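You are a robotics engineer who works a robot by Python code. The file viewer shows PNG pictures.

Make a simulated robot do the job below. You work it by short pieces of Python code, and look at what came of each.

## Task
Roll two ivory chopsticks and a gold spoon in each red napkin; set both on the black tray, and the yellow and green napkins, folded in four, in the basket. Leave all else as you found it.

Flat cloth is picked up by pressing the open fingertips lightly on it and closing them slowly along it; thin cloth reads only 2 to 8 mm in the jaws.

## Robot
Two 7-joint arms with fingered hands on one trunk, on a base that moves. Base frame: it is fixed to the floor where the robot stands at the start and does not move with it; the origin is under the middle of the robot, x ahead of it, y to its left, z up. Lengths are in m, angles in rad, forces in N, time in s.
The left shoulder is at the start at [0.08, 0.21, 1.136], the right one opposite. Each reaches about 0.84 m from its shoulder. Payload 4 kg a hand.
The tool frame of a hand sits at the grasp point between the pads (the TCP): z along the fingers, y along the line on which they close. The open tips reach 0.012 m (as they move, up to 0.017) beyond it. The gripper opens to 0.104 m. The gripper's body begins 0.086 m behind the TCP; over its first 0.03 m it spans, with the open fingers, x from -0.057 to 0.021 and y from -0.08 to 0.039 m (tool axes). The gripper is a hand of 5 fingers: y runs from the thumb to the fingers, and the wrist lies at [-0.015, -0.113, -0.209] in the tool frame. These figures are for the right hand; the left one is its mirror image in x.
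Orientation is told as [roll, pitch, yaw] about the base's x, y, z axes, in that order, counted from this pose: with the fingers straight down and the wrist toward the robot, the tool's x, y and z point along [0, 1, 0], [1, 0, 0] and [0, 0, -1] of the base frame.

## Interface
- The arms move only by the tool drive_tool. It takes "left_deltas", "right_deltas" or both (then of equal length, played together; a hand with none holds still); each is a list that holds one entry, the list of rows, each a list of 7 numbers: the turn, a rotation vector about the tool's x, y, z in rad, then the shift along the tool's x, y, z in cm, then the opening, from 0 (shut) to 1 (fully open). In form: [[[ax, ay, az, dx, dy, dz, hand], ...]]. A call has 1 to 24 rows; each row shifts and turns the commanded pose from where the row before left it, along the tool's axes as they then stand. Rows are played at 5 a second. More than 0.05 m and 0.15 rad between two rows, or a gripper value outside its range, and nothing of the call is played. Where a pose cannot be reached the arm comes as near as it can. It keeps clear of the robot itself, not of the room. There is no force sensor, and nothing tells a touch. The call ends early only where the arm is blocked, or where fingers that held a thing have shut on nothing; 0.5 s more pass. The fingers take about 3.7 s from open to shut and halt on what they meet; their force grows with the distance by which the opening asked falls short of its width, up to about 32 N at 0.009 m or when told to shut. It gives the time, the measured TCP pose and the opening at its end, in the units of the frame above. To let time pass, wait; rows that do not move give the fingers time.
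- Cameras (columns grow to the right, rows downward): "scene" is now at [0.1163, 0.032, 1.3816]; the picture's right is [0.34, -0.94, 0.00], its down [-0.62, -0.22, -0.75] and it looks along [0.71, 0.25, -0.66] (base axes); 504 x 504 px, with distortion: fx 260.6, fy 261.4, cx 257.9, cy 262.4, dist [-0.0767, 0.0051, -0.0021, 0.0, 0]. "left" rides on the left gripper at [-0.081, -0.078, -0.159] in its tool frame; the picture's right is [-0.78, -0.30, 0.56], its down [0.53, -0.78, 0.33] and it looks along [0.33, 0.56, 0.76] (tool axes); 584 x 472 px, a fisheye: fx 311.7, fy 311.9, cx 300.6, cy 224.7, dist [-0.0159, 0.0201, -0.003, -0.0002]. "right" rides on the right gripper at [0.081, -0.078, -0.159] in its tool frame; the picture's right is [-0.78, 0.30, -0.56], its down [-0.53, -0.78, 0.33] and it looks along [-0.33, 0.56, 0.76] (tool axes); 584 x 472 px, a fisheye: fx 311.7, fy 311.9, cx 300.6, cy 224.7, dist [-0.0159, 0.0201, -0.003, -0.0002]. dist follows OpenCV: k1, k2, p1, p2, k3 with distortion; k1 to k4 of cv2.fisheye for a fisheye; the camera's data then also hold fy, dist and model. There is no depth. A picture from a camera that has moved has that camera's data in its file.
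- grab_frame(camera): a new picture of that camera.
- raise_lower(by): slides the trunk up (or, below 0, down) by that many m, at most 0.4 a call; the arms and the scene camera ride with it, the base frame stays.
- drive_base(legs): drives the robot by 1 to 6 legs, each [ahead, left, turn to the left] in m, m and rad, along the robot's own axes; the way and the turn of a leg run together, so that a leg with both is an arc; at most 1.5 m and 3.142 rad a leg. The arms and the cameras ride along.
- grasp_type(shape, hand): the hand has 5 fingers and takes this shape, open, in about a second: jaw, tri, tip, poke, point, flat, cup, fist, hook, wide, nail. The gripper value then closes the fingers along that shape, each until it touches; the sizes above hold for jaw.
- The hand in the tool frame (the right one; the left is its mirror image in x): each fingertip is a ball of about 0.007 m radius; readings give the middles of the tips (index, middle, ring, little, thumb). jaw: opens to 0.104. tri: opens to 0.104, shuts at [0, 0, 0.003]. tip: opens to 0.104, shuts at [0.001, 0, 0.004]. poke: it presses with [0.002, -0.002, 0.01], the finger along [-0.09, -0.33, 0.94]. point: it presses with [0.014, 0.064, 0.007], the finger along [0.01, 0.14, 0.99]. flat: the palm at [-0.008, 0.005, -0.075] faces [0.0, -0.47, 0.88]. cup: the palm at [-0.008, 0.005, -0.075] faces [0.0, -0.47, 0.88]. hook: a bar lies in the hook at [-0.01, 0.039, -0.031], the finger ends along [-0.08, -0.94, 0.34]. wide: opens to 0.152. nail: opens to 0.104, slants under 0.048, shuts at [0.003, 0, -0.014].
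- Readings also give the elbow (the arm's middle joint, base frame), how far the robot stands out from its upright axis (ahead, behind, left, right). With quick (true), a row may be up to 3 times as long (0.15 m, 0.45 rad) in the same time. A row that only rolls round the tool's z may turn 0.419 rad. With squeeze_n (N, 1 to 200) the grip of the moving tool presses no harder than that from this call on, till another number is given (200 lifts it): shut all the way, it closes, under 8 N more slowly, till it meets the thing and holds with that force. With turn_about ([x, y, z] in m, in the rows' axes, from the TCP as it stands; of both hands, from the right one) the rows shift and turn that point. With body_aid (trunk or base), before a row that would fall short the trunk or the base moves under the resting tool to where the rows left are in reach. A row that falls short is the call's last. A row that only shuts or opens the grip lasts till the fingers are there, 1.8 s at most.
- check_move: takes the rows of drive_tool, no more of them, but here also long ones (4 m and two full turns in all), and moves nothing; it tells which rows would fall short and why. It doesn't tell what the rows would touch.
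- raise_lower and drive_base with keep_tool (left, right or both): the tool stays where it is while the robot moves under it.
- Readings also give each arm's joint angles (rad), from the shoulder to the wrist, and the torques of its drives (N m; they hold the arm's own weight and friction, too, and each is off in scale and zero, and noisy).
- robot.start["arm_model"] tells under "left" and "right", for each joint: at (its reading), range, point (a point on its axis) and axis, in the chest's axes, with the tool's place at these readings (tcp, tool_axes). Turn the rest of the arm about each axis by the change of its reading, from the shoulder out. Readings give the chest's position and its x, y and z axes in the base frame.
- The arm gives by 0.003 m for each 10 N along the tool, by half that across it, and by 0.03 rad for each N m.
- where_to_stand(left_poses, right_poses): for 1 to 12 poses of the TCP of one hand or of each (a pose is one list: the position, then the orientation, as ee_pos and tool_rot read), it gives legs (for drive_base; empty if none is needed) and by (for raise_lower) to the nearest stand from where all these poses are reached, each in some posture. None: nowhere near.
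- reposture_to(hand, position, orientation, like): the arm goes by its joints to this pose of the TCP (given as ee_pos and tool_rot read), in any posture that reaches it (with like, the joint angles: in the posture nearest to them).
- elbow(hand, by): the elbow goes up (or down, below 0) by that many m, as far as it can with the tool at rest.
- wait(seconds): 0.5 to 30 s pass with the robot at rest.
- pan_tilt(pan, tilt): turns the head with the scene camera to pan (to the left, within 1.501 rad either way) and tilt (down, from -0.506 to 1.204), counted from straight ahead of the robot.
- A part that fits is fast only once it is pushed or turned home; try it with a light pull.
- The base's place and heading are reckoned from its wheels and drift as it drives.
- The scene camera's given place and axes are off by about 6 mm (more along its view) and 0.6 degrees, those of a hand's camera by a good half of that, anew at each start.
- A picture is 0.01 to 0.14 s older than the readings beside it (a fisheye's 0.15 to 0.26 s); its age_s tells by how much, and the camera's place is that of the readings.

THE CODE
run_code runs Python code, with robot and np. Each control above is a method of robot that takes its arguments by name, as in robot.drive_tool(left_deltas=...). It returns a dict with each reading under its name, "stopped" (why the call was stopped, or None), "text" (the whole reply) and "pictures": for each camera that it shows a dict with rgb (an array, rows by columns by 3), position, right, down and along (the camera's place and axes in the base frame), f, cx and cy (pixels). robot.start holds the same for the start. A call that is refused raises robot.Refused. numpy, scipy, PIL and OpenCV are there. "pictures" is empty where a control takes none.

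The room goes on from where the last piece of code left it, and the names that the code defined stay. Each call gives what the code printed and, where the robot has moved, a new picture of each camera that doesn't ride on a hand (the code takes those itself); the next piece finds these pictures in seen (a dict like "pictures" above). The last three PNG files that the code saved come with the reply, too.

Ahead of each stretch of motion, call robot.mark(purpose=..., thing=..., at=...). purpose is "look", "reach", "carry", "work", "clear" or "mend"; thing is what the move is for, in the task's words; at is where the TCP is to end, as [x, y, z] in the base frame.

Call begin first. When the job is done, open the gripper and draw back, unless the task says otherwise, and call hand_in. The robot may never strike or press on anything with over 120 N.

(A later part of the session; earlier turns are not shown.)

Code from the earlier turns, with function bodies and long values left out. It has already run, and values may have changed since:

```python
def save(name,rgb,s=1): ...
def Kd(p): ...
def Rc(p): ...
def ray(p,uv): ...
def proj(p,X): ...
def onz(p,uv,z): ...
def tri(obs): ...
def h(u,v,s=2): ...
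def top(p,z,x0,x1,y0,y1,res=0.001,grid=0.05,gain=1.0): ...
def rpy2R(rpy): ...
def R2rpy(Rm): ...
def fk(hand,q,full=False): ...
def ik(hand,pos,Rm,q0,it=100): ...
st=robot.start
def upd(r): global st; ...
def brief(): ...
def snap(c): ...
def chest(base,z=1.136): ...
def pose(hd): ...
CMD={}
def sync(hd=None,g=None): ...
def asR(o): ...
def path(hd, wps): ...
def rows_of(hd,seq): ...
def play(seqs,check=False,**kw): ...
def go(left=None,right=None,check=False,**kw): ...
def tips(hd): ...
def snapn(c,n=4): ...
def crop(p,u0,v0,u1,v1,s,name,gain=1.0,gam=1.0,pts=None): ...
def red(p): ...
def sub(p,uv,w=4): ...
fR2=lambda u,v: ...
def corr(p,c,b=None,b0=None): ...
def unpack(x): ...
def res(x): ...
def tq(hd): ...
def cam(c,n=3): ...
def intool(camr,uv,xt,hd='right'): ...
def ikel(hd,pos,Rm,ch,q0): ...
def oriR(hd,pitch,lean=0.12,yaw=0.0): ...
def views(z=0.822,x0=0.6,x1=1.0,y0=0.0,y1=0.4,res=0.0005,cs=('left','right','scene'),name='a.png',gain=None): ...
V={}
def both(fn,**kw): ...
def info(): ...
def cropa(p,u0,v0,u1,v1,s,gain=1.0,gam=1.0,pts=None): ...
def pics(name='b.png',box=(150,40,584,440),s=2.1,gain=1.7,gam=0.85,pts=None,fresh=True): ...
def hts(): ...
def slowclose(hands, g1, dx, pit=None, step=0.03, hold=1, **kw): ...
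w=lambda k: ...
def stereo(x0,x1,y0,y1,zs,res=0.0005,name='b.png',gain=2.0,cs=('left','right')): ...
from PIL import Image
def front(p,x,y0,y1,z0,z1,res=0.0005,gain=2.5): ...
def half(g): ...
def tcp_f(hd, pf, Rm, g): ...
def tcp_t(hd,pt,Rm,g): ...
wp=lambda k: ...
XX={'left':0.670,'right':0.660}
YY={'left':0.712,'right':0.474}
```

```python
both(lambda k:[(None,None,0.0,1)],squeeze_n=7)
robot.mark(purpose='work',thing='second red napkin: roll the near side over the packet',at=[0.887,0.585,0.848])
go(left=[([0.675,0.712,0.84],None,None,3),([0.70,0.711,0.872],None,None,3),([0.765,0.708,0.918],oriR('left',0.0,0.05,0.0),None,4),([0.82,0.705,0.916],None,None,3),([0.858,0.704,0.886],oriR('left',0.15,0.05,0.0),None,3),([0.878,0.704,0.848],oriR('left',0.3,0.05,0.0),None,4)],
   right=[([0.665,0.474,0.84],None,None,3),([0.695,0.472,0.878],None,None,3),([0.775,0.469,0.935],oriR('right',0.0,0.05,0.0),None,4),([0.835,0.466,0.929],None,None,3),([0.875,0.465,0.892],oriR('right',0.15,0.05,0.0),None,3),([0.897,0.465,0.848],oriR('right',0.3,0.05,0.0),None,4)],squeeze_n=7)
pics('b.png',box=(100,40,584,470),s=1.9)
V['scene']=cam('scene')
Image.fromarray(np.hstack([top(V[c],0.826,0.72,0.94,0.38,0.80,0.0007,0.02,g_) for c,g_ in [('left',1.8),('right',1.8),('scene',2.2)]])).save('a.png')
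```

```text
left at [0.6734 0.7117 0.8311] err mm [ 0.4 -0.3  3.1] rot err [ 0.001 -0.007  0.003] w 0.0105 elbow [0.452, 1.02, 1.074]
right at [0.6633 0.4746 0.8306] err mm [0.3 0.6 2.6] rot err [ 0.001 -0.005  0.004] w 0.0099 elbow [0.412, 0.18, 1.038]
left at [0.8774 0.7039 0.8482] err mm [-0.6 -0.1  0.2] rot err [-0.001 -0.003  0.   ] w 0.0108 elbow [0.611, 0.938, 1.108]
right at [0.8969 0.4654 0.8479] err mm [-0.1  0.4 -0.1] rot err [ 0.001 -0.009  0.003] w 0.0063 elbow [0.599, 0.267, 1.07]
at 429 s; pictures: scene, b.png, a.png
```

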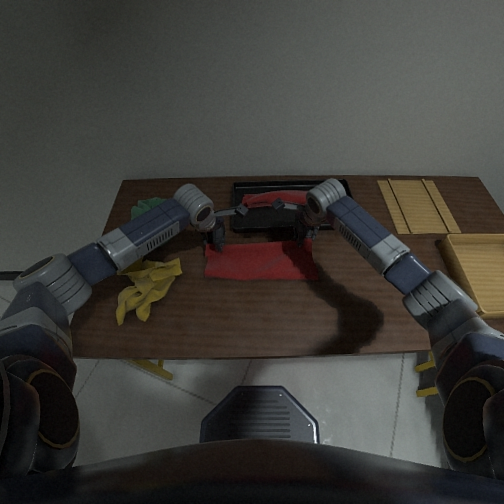

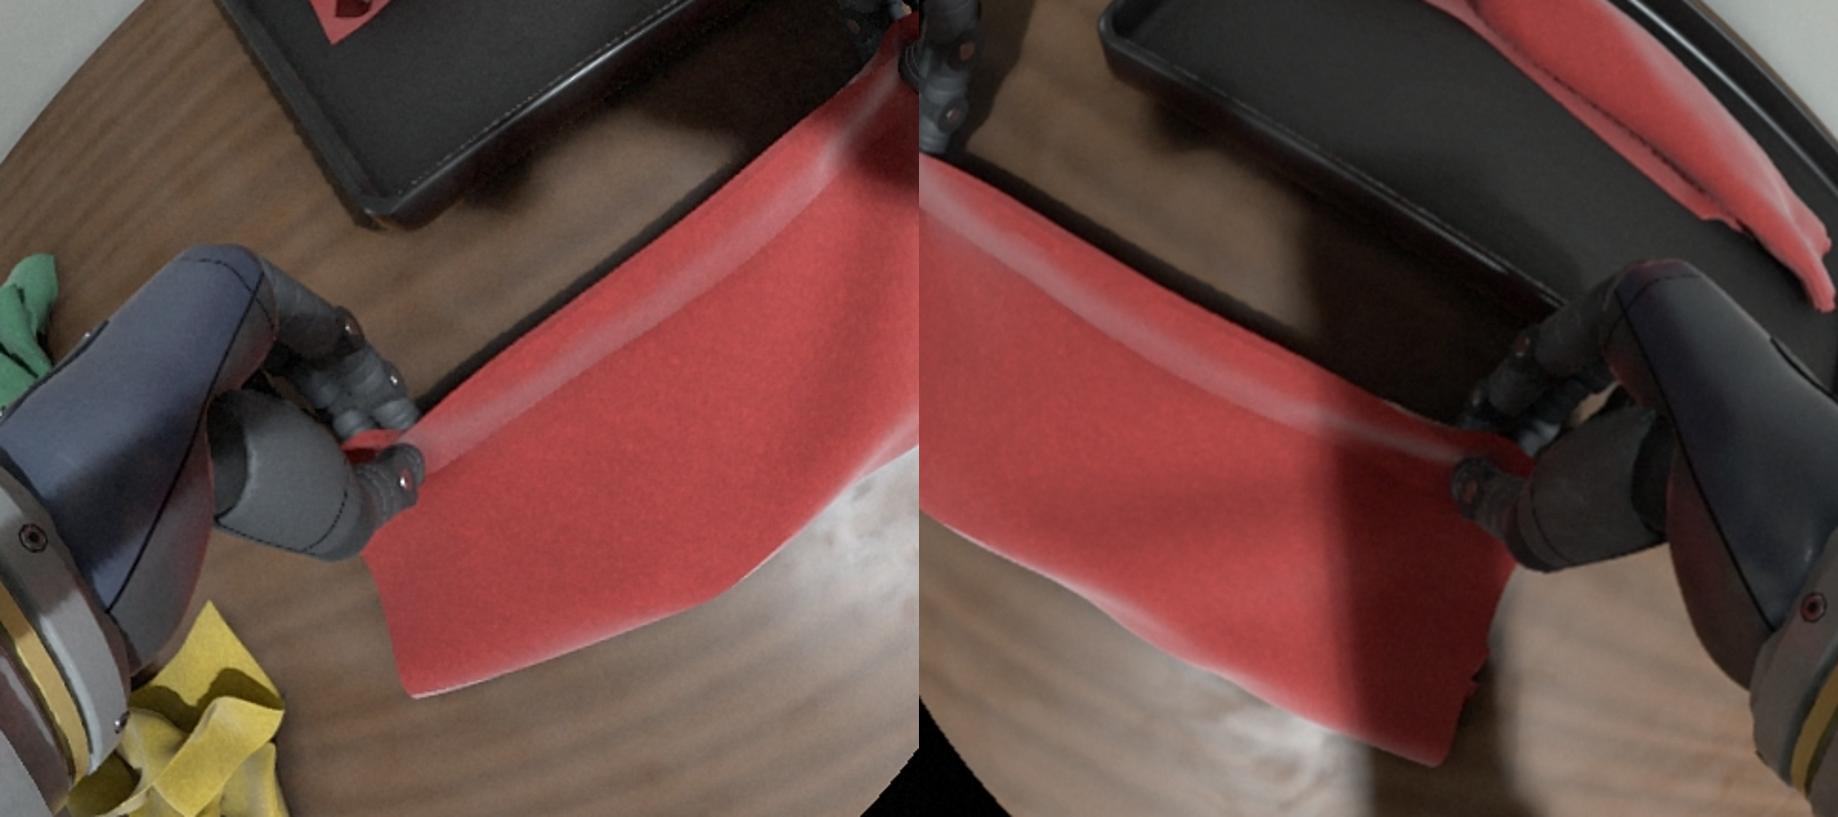

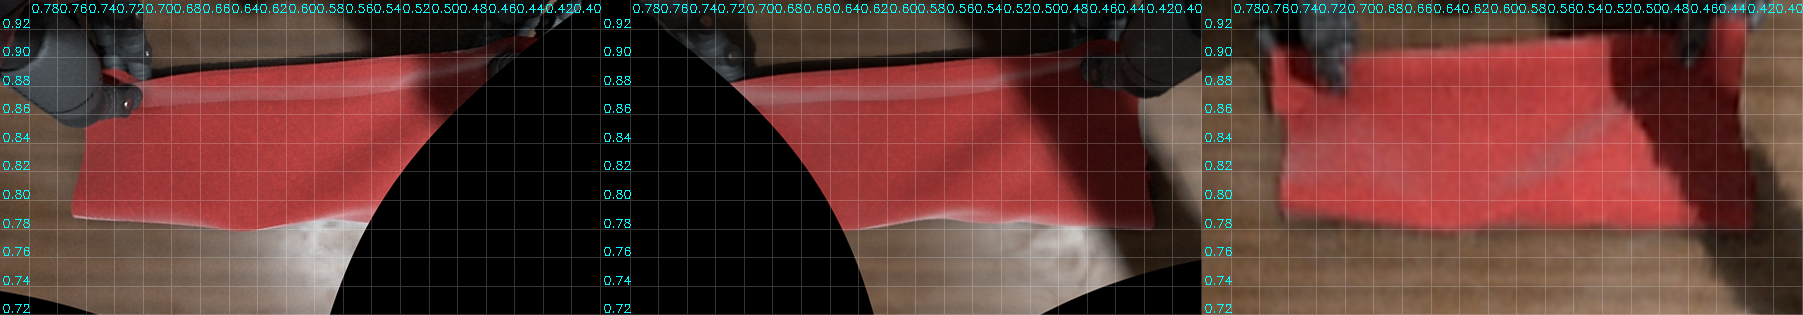

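```python
robot.mark(purpose='clear',thing='second red napkin: let go of the edge',at=[0.895,0.585,0.87])
go(left=[([0.883,0.704,0.843],None,0.28,3)],right=[([0.901,0.465,0.843],None,0.28,3)],squeeze_n=7)
robot.mark(purpose='reach',thing='second red napkin roll: both ends',at=[0.808,0.585,0.885])
YY={'left':0.728,'right':0.44}
go(left=[([0.888,0.705,0.872],oriR('left',0.25,0.05,0.0),0.35,3),([0.81,YY['left'],0.885],oriR('left',-0.01,0.04,0.0),0.58,6)],
   right=[([0.906,0.464,0.872],oriR('right',0.25,0.05,0.0),0.35,3),([0.808,YY['right'],0.885],oriR('right',-0.01,0.04,0.0),0.58,6)],squeeze_n=7)
pics('b.png',box=(100,0,584,430),s=1.9)
V['scene']=cam('scene')
Image.fromarray(np.vstack([top(V[c],0.826,0.75,0.94,0.38,0.80,0.0003,0.02,g_) for c,g_ in [('left',2.0),('right',2.0)]])).save('a.png')
```

```text
left at [0.8822 0.7038 0.8429] err mm [-0.8 -0.2 -0.1] rot err [-0.001 -0.005  0.   ] w 0.0273 elbow [0.613, 0.934, 1.107]
right at [0.9012 0.4647 0.8428] err mm [ 0.2 -0.3 -0.2] rot err [0.001 0.002 0.003] w 0.027 elbow [0.604, 0.268, 1.075]
left at [0.8092 0.7281 0.885 ] err mm [-0.8  0.1  0. ] rot err [ 0.    -0.004  0.005] w 0.0591 elbow [0.518, 0.997, 1.078]
right at [0.8082 0.4406 0.8849] err mm [ 0.2  0.6 -0.1] rot err [-0.002 -0.002 -0.004] w 0.0597 elbow [0.469, 0.231, 1.012]
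at 432 s; pictures: scene, b.png, a.png
```

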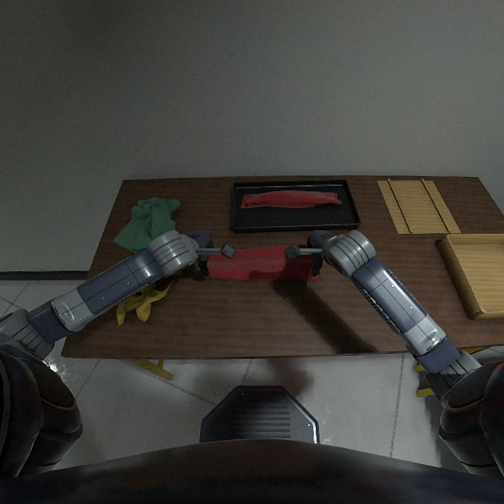

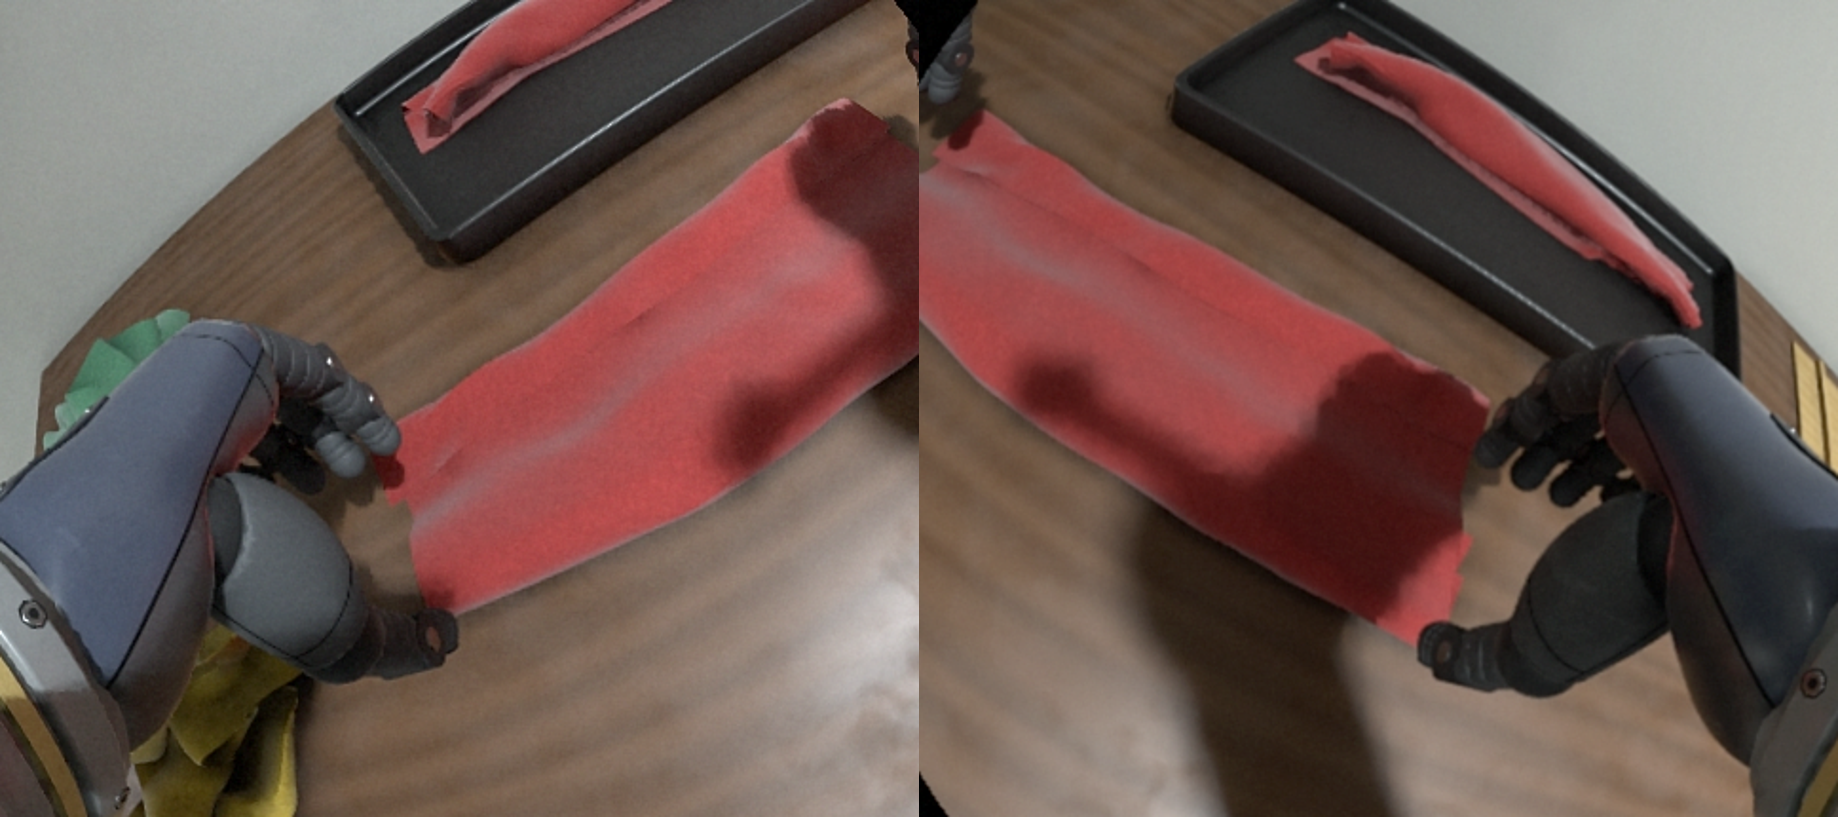

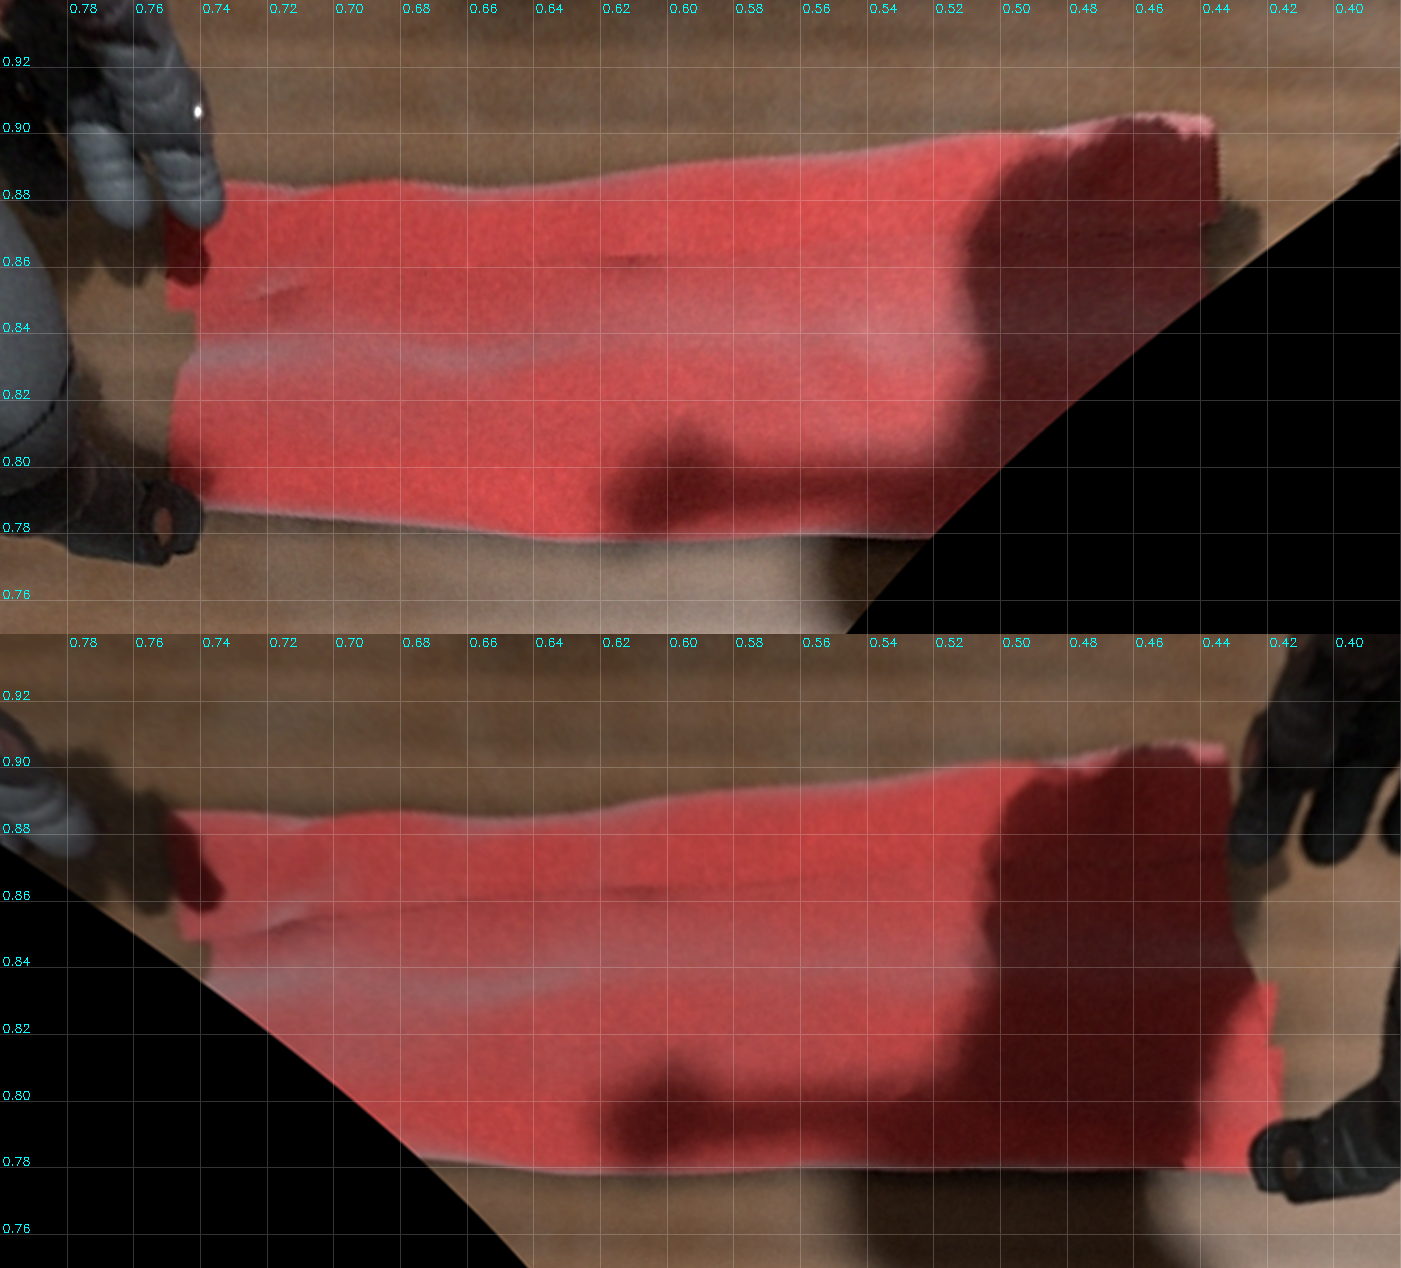

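```python
YY={'left':0.725,'right':0.446}; XX={'left':0.811,'right':0.808}; GG={'left':0.54,'right':0.62}
RR={'left':oriR('left',-0.01,0.04,-0.03),'right':oriR('right',-0.01,0.03,0.0)}
robot.mark(purpose='reach',thing='second red napkin roll: both ends',at=[0.81,0.585,0.8285])
both(lambda k:[([XX[k],YY[k],0.85],RR[k],GG[k],3),([XX[k],YY[k],0.8283],None,None,4)],squeeze_n=9)
hts()
slowclose(['left','right'],0.12,{'left':[-0.006,0,0],'right':[-0.006,0,0]},step=0.045,hold=1,squeeze_n=9)
hts()
pics('b.png',box=(100,0,584,430),s=1.9)
```

```text
left at [0.8104 0.7255 0.8321] err mm [-0.6  0.5  3.8] rot err [-0.    -0.006  0.002] w 0.0558 elbow [0.509, 0.988, 1.064]
right at [0.8077 0.4463 0.8319] err mm [-0.3  0.3  3.6] rot err [-0.    -0.004 -0.002] w 0.0645 elbow [0.454, 0.243, 1.003]
left pitch -0.016 tip z [0.8293 0.8295 0.8313 0.8286] x [0.8451 0.8453 0.8469 0.7743]
right pitch -0.014 tip z [0.8281 0.8275 0.8322 0.8281] x [0.8471 0.8467 0.8469 0.7695]
tilt [0.0008, 0.0002, 1.0]
left at [0.8045 0.7255 0.8309] err mm [-0.5  0.5  2.6] rot err [-0.    -0.006  0.002] w 0.0189 elbow [0.504, 0.989, 1.062]
right at [0.8024 0.446  0.8307] err mm [0.4 0.  2.4] rot err [-0.    -0.007 -0.002] w 0.0168 elbow [0.447, 0.244, 1.001]
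left pitch -0.016 tip z [0.8286 0.8286 0.8298 0.8307] x [0.8176 0.8201 0.8177 0.7977]
right pitch -0.017 tip z [0.8281 0.8288 0.8303 0.8304] x [0.8146 0.8171 0.8139 0.7964]
tilt [0.0015, 0.0001, 1.0]
at 439 s; pictures: scene, b.png
```

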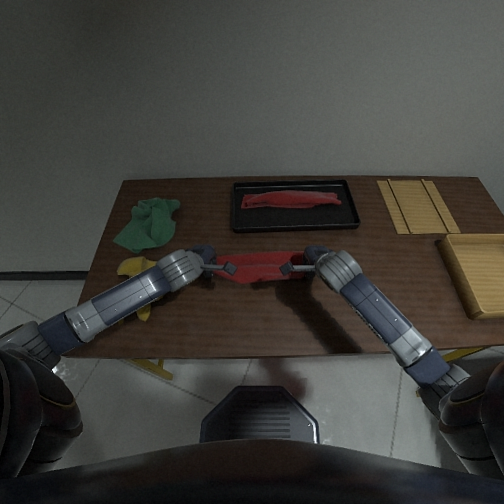

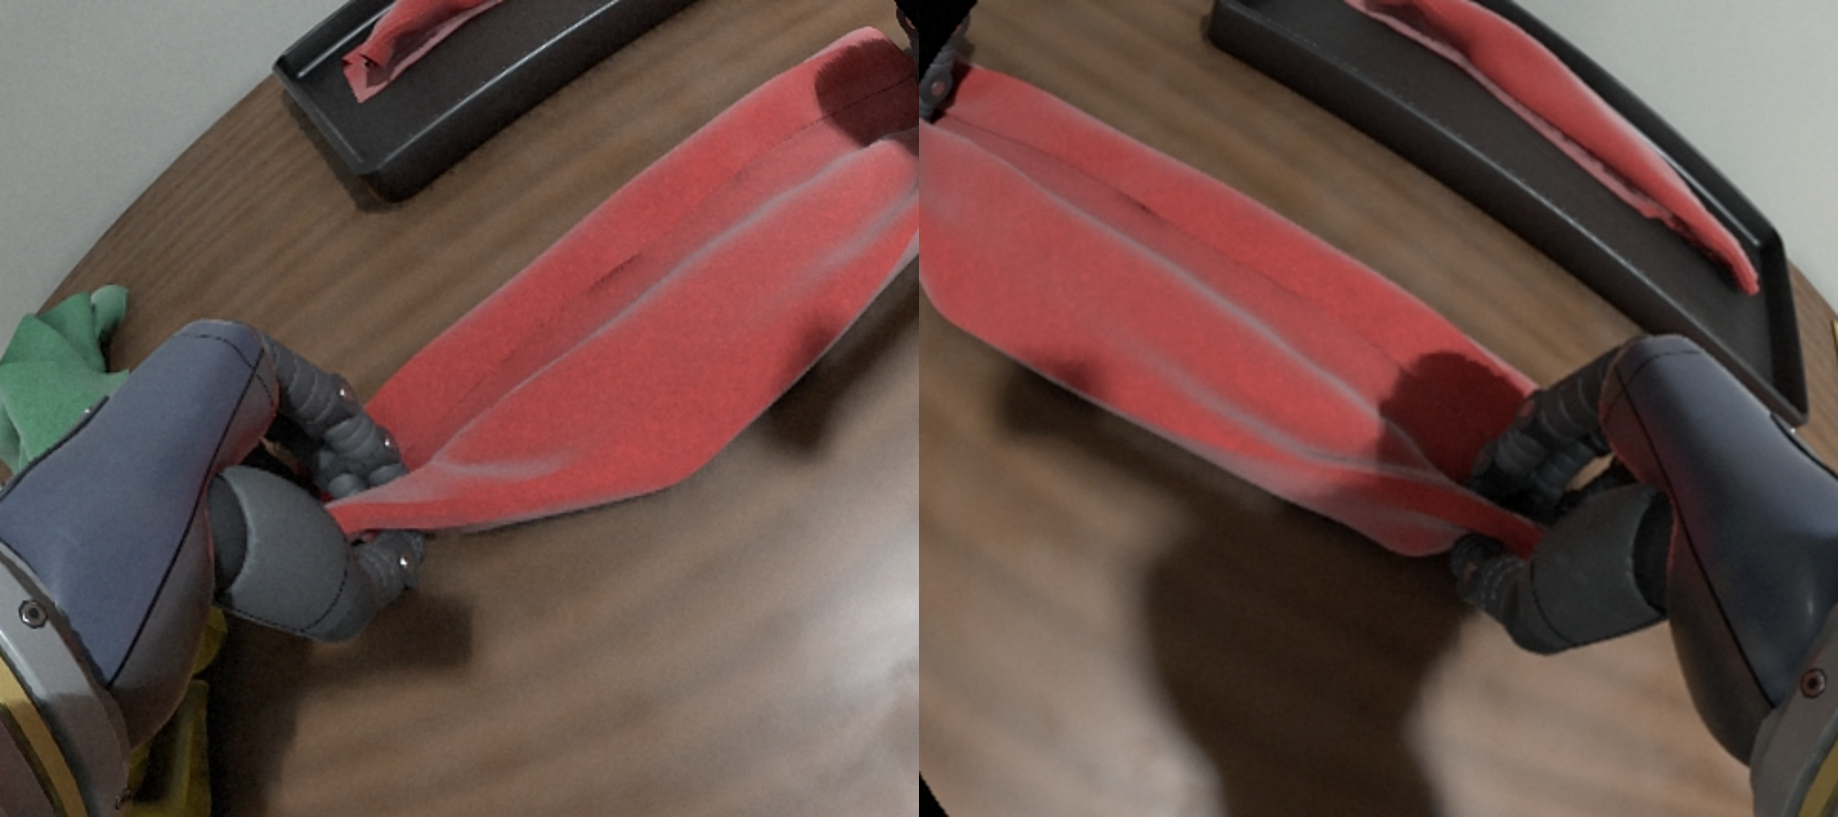

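```python
import inspect
pics('b.png',box=(100,0,584,430),s=1.7)
p=cam('scene'); V['scene']=p
Image.fromarray(top(p,0.824,0.6,1.25,0.1,1.15,0.001,0.05,2.2)).save('a.png')
brief()
```

```text
left [0.8045, 0.7255, 0.8309] [-0.04, -0.016, -0.028] w 0.0189 q [0.995, 0.803, -1.866, 1.684, 0.223, -1.009, 1.045] elb [0.504, 0.989, 1.062]
right [0.8024, 0.446, 0.8307] [0.03, -0.017, -0.002] w 0.0168 q [1.07, 0.475, -1.651, 1.686, 0.08, -1.091, 0.719] elb [0.447, 0.244, 1.001]
base [0.3185, 0.5863, 0.0] chest [0.3208, 0.5853, 1.2666] t 438.9
at 439 s; pictures: b.png, a.png
```

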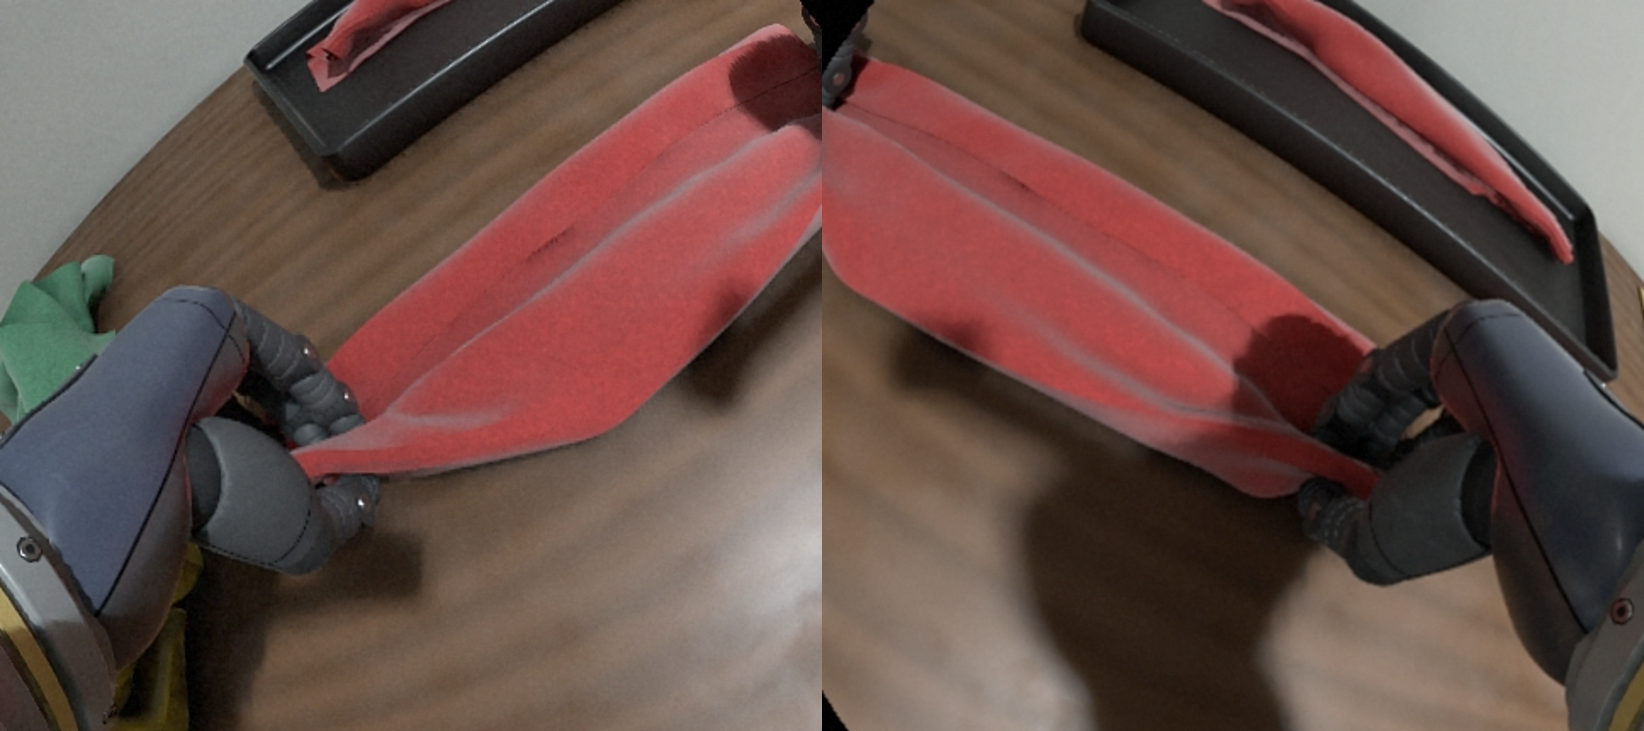

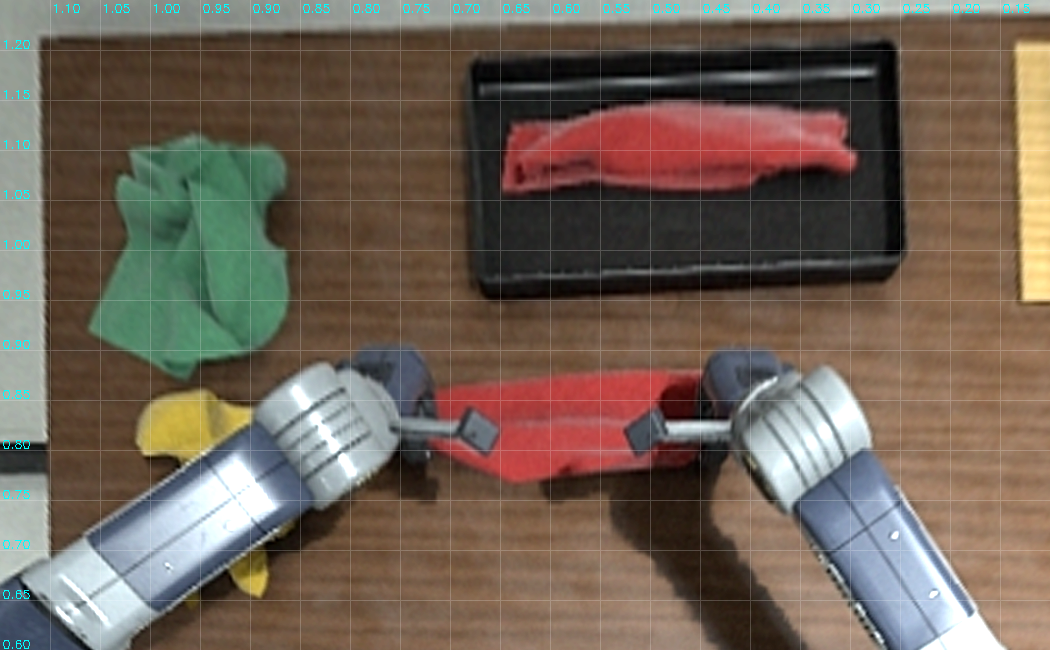

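```python
robot.mark(purpose='reach',thing='second red napkin roll',at=[0.805,0.725,0.828])
r=both(lambda k:[(None,None,0.0,1)],squeeze_n=9)
robot.mark(purpose='carry',thing='second red napkin roll',at=[1.0,0.61,0.85])
P0={k:CMD[k][0].copy() for k in CMD}
r=both(lambda k:[(P0[k]+[0,0,0.010],None,0.0,4)])
print(st['left_width'],st['right_width'])
if not r.get('stopped'):
    r=both(lambda k:[(P0[k]*[1,1,0]+[0,0,0.865],oriR(k,-0.35,0.05),0.0,7)])
pics('b.png',box=(100,0,584,430),s=1.7)
```

```text
left at [0.8045 0.7255 0.8309] err mm [-0.5  0.5  2.6] rot err [-0.    -0.006  0.002] w 0.0189 elbow [0.504, 0.989, 1.062]
right at [0.8024 0.446  0.8308] err mm [0.4 0.  2.5] rot err [ 0.001 -0.007 -0.002] w 0.015 elbow [0.447, 0.244, 1.001]
left at [0.8038 0.7257 0.8387] err mm [-1.2  0.7  0.4] rot err [ 0.002 -0.     0.002] w 0.018 elbow [0.505, 0.991, 1.065]
right at [0.8019 0.4465 0.8383] err mm [-0.1  0.5  0. ] rot err [ 0.     0.    -0.002] w 0.0096 elbow [0.449, 0.243, 1.001]
0.018 0.0096
left at [0.8042 0.7245 0.8655] err mm [-0.8 -0.5  0.5] rot err [-0.001 -0.001 -0.002] w 0.0126 elbow [0.442, 0.989, 1.04]
right at [0.8014 0.4455 0.8647] err mm [-0.6 -0.5 -0.3] rot err [-0.003 -0.001 -0.001] w 0.006 elbow [0.389, 0.232, 1.002]
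at 443 s; pictures: scene, b.png
```

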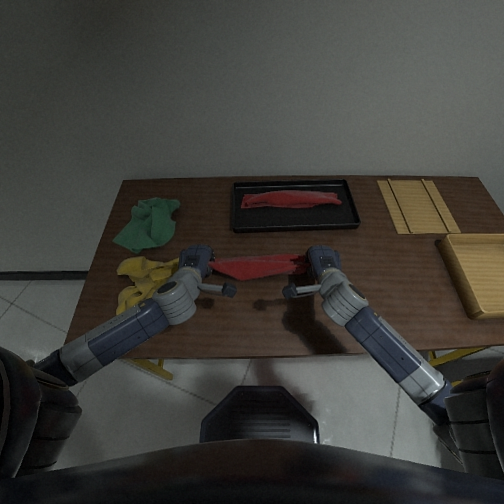

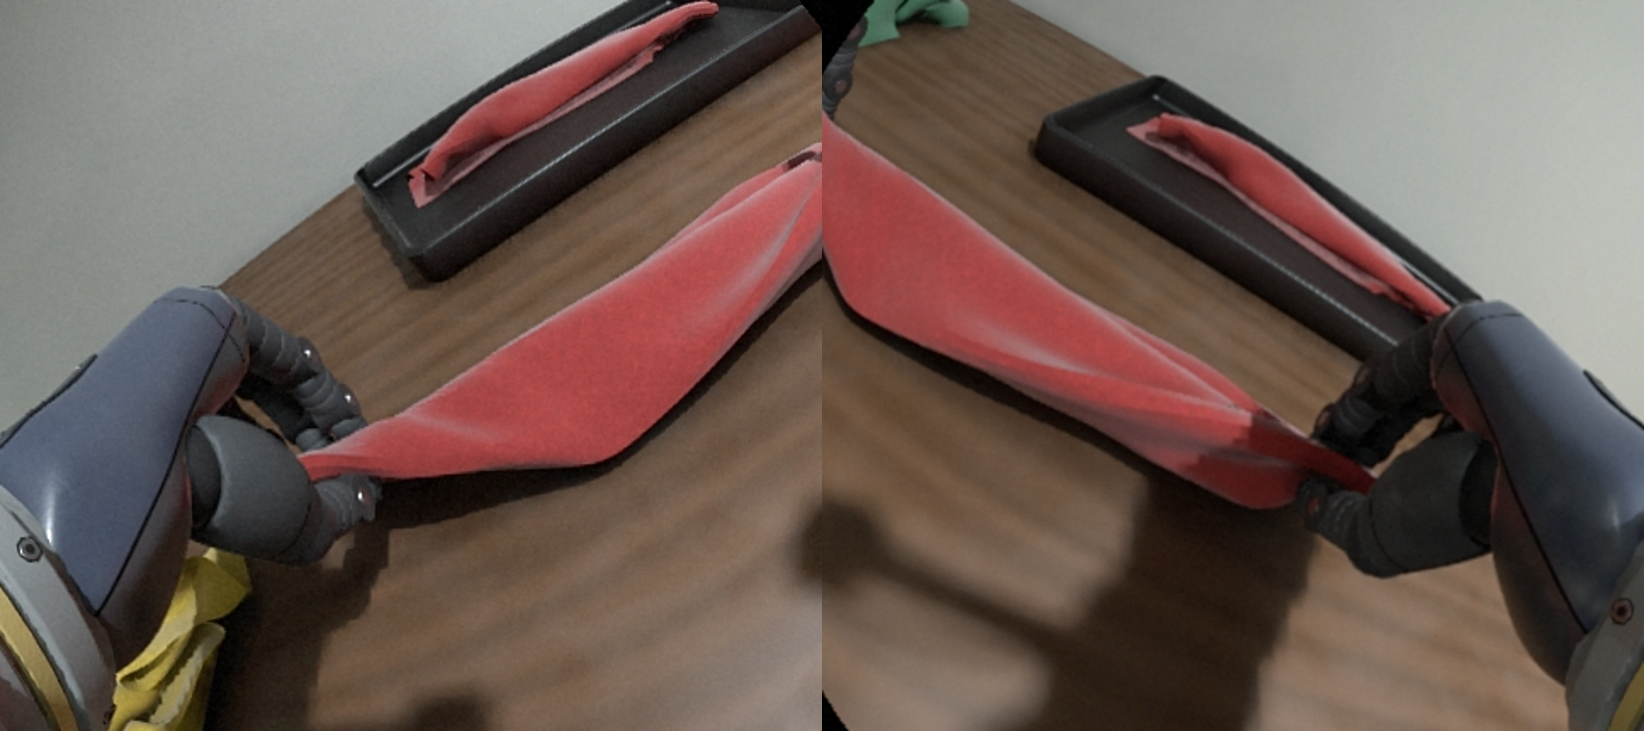

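```python
r=both(lambda k:[(P0[k]*[1,1,0]+[0.01,0,0.975],oriR(k,-0.4,0.05),0.0,10)])
pics('b.png',box=(100,0,584,430),s=1.7)
V['scene']=cam('scene')
Image.fromarray(np.vstack([front(V[c],0.815,0.35,0.82,0.80,1.02,0.0005,g) for c,g in (('left',1.6),('right',1.6),('scene',2.4))])).save('a.png')
```

```text
left at [0.8138 0.7252 0.9756] err mm [-1.2  0.2  0.6] rot err [-0.002 -0.003 -0.001] w 0.0102 elbow [0.472, 1.001, 1.059]
right at [0.8108 0.4465 0.9748] err mm [-1.2  0.5 -0.2] rot err [-0.003  0.004 -0.001] w 0.006 elbow [0.418, 0.243, 0.996]
at 447 s; pictures: scene, b.png, a.png
```

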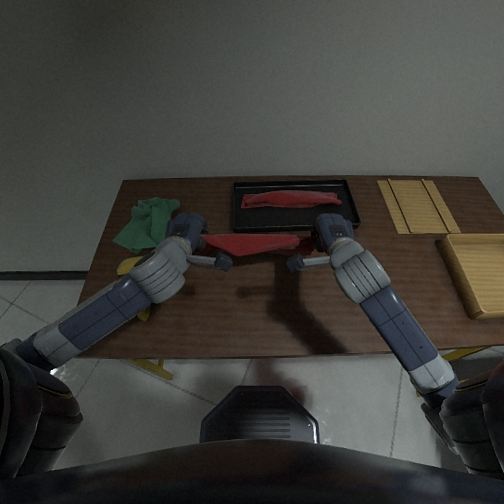

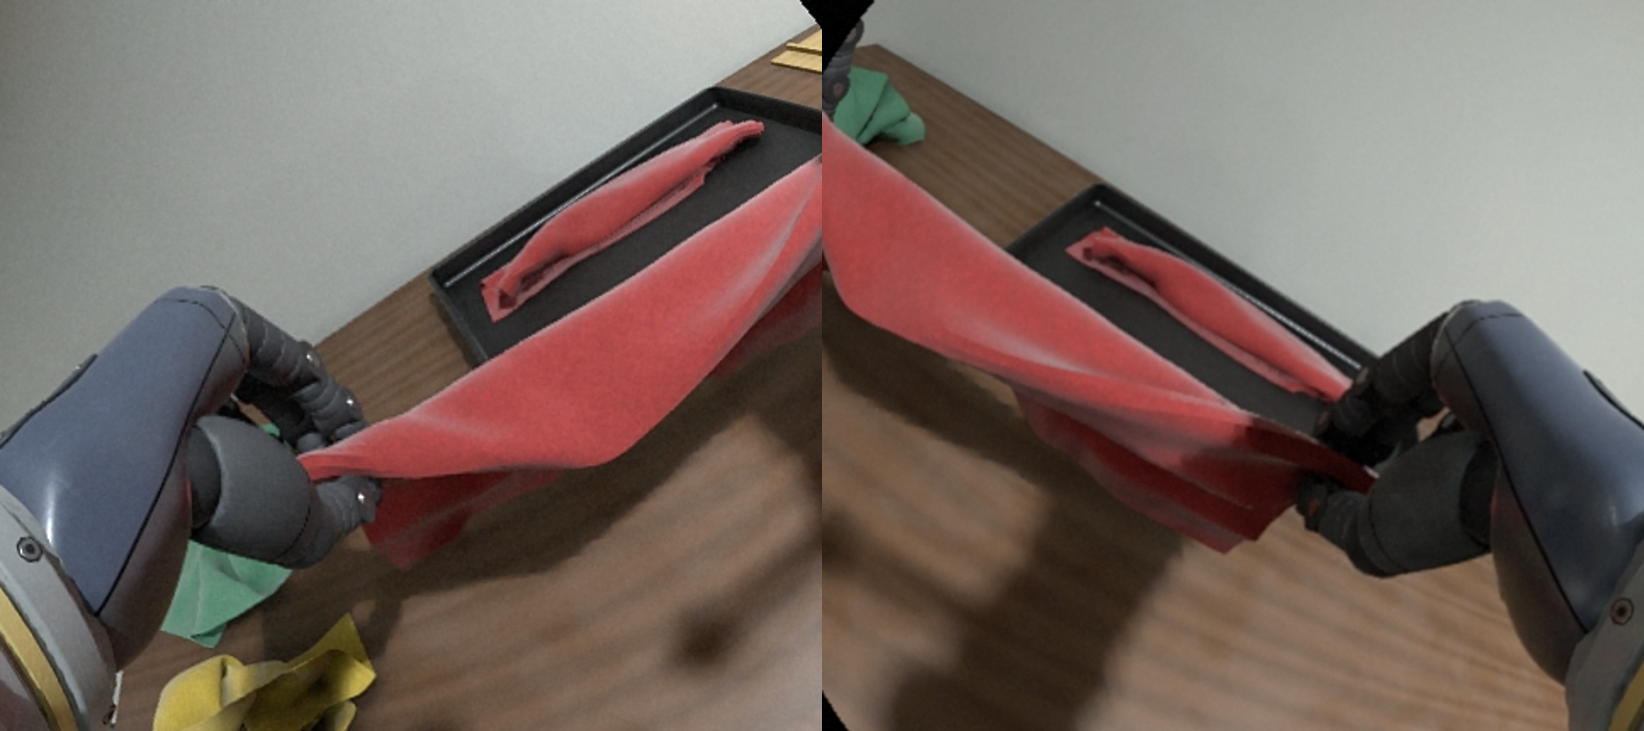

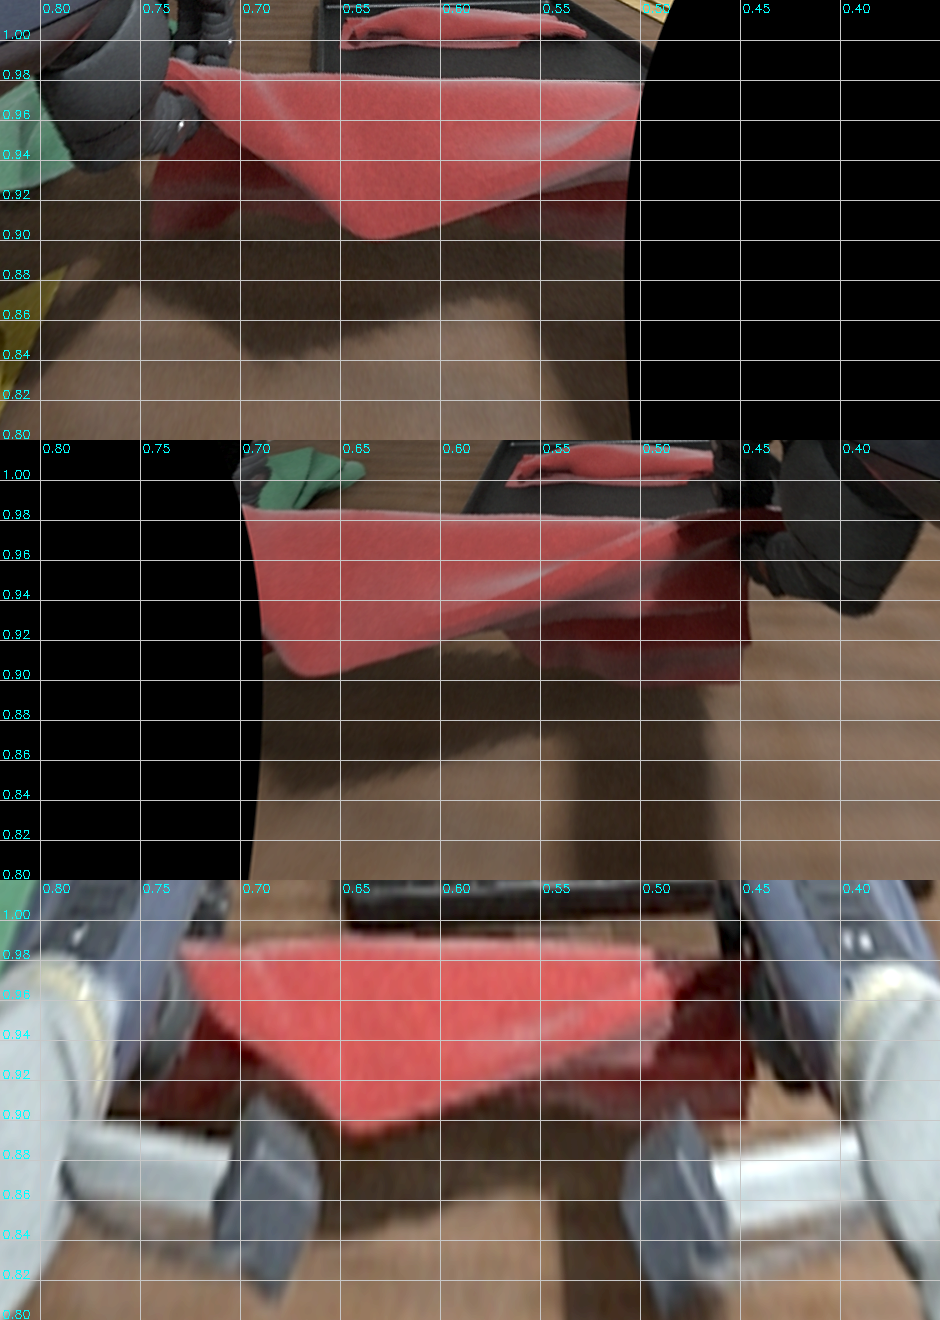

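```python
x0=1.045
YB={'left':0.6105,'right':0.3315}; DX={'left':-0.006,'right':0.006}
def wpB(k):
    y=YB[k]; d=DX[k]
    o=lambda p: oriR(k,p,0.05,0.04)
    return [([0.89+d,y+0.045,0.968],o(-0.4),0.0,7),
            ([0.972+d,y,0.946],o(-0.4),0.0,7),
            ([0.995+d,y,0.912],o(-0.4),0.0,4),
            ([1.015+d,y,0.893],o(-0.38),0.0,3),
            ([1.04+d,y,0.877],o(-0.35),0.0,3),
            ([1.054+d,y,0.865],o(-0.32),0.0,3)]
r=go(left=wpB('left'),right=wpB('right'),check=True)
p=V['scene']
Image.fromarray(top(p,0.828,0.9,1.25,0.22,0.72,0.0005,0.05,2.4)).save('a.png')
```

```text
every row is in reach
left fingertips at the last pose, as now bent (base frame): [[1.059, 0.605, 0.866], [1.059, 0.622, 0.866], [1.054, 0.638, 0.867], [1.052, 0.655, 0.878], [1.041, 0.61, 0.863]]
right fingertips at the last pose, as now bent (base frame): [[1.07, 0.338, 0.865], [1.072, 0.321, 0.864], [1.066, 0.303, 0.865], [1.066, 0.289, 0.877], [1.054, 0.332, 0.862]]
at 447 s; pictures: scene, a.png
```

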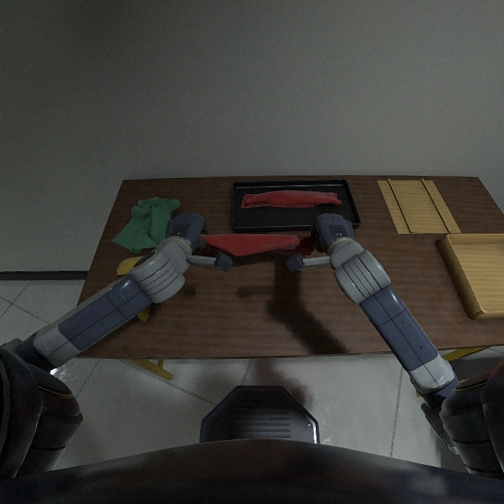

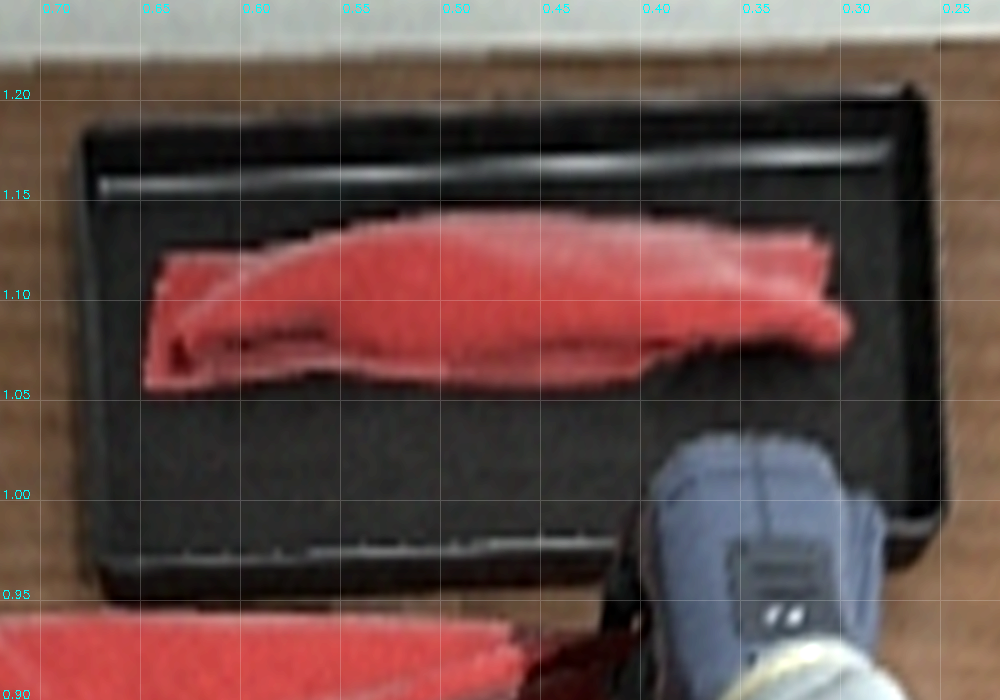

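```python
robot.mark(purpose='carry',thing='second red napkin roll to the black tray',at=[1.025,0.6105,0.847])
r=go(left=wpB('left')[:4],right=wpB('right')[:4])
pics('b.png',box=(100,0,584,430),s=1.7)
```

```text
left at [1.0082 0.61   0.8937] err mm [-0.8 -0.5  0.7] rot err [0.003 0.    0.001] w 0.0102 elbow [0.629, 0.857, 1.082]
right at [1.0209 0.3313 0.8925] err mm [-0.1 -0.2 -0.5] rot err [ 0.002 -0.004 -0.001] w 0.006 elbow [0.553, 0.202, 1.075]
at 452 s; pictures: scene, b.png
```

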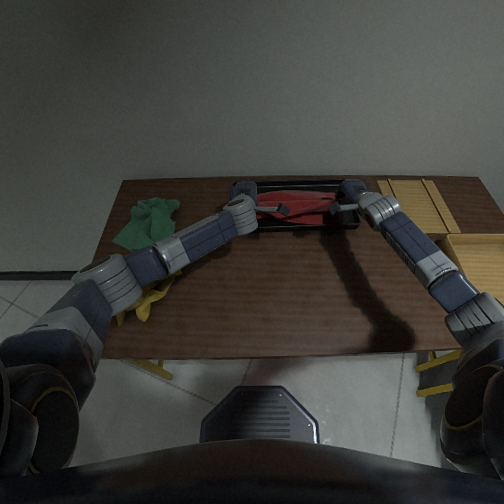

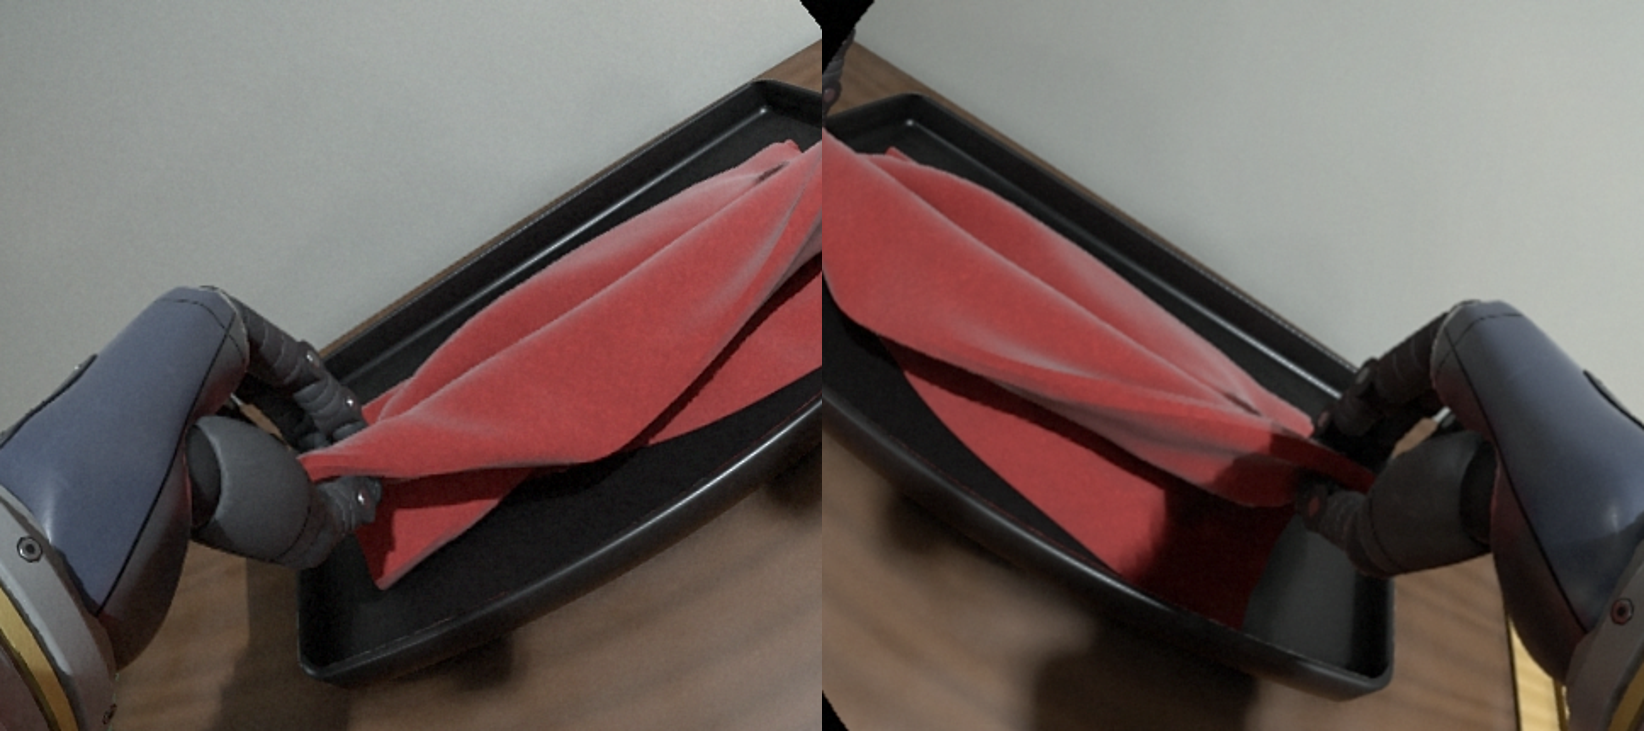

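```python
def wp2(k):
    y=YB[k]; d=DX[k]
    o=lambda p: oriR(k,p,0.05,0.04)
    e=0.004 if k=='right' else 0
    return [([1.04+d+e,y,0.880],o(-0.35),0.0,3),([1.056+d+e,y,0.867],o(-0.32),0.0,3)]
r=go(left=wp2('left'),right=wp2('right'))
pics('b.png',box=(100,0,584,470),s=1.7)
views(0.828,0.92,1.18,0.25,0.70,0.0006,('left','right'),'a.png')
```

```text
left at [1.0494 0.6106 0.8677] err mm [-0.6  0.1  0.7] rot err [ 0.003 -0.003  0.001] w 0.0102 elbow [0.649, 0.82, 1.1]
right at [1.0654 0.3309 0.8666] err mm [-0.6 -0.6 -0.4] rot err [0.004 0.002 0.001] w 0.006 elbow [0.61, 0.226, 1.114]
at 455 s; pictures: scene, b.png, a.png
```

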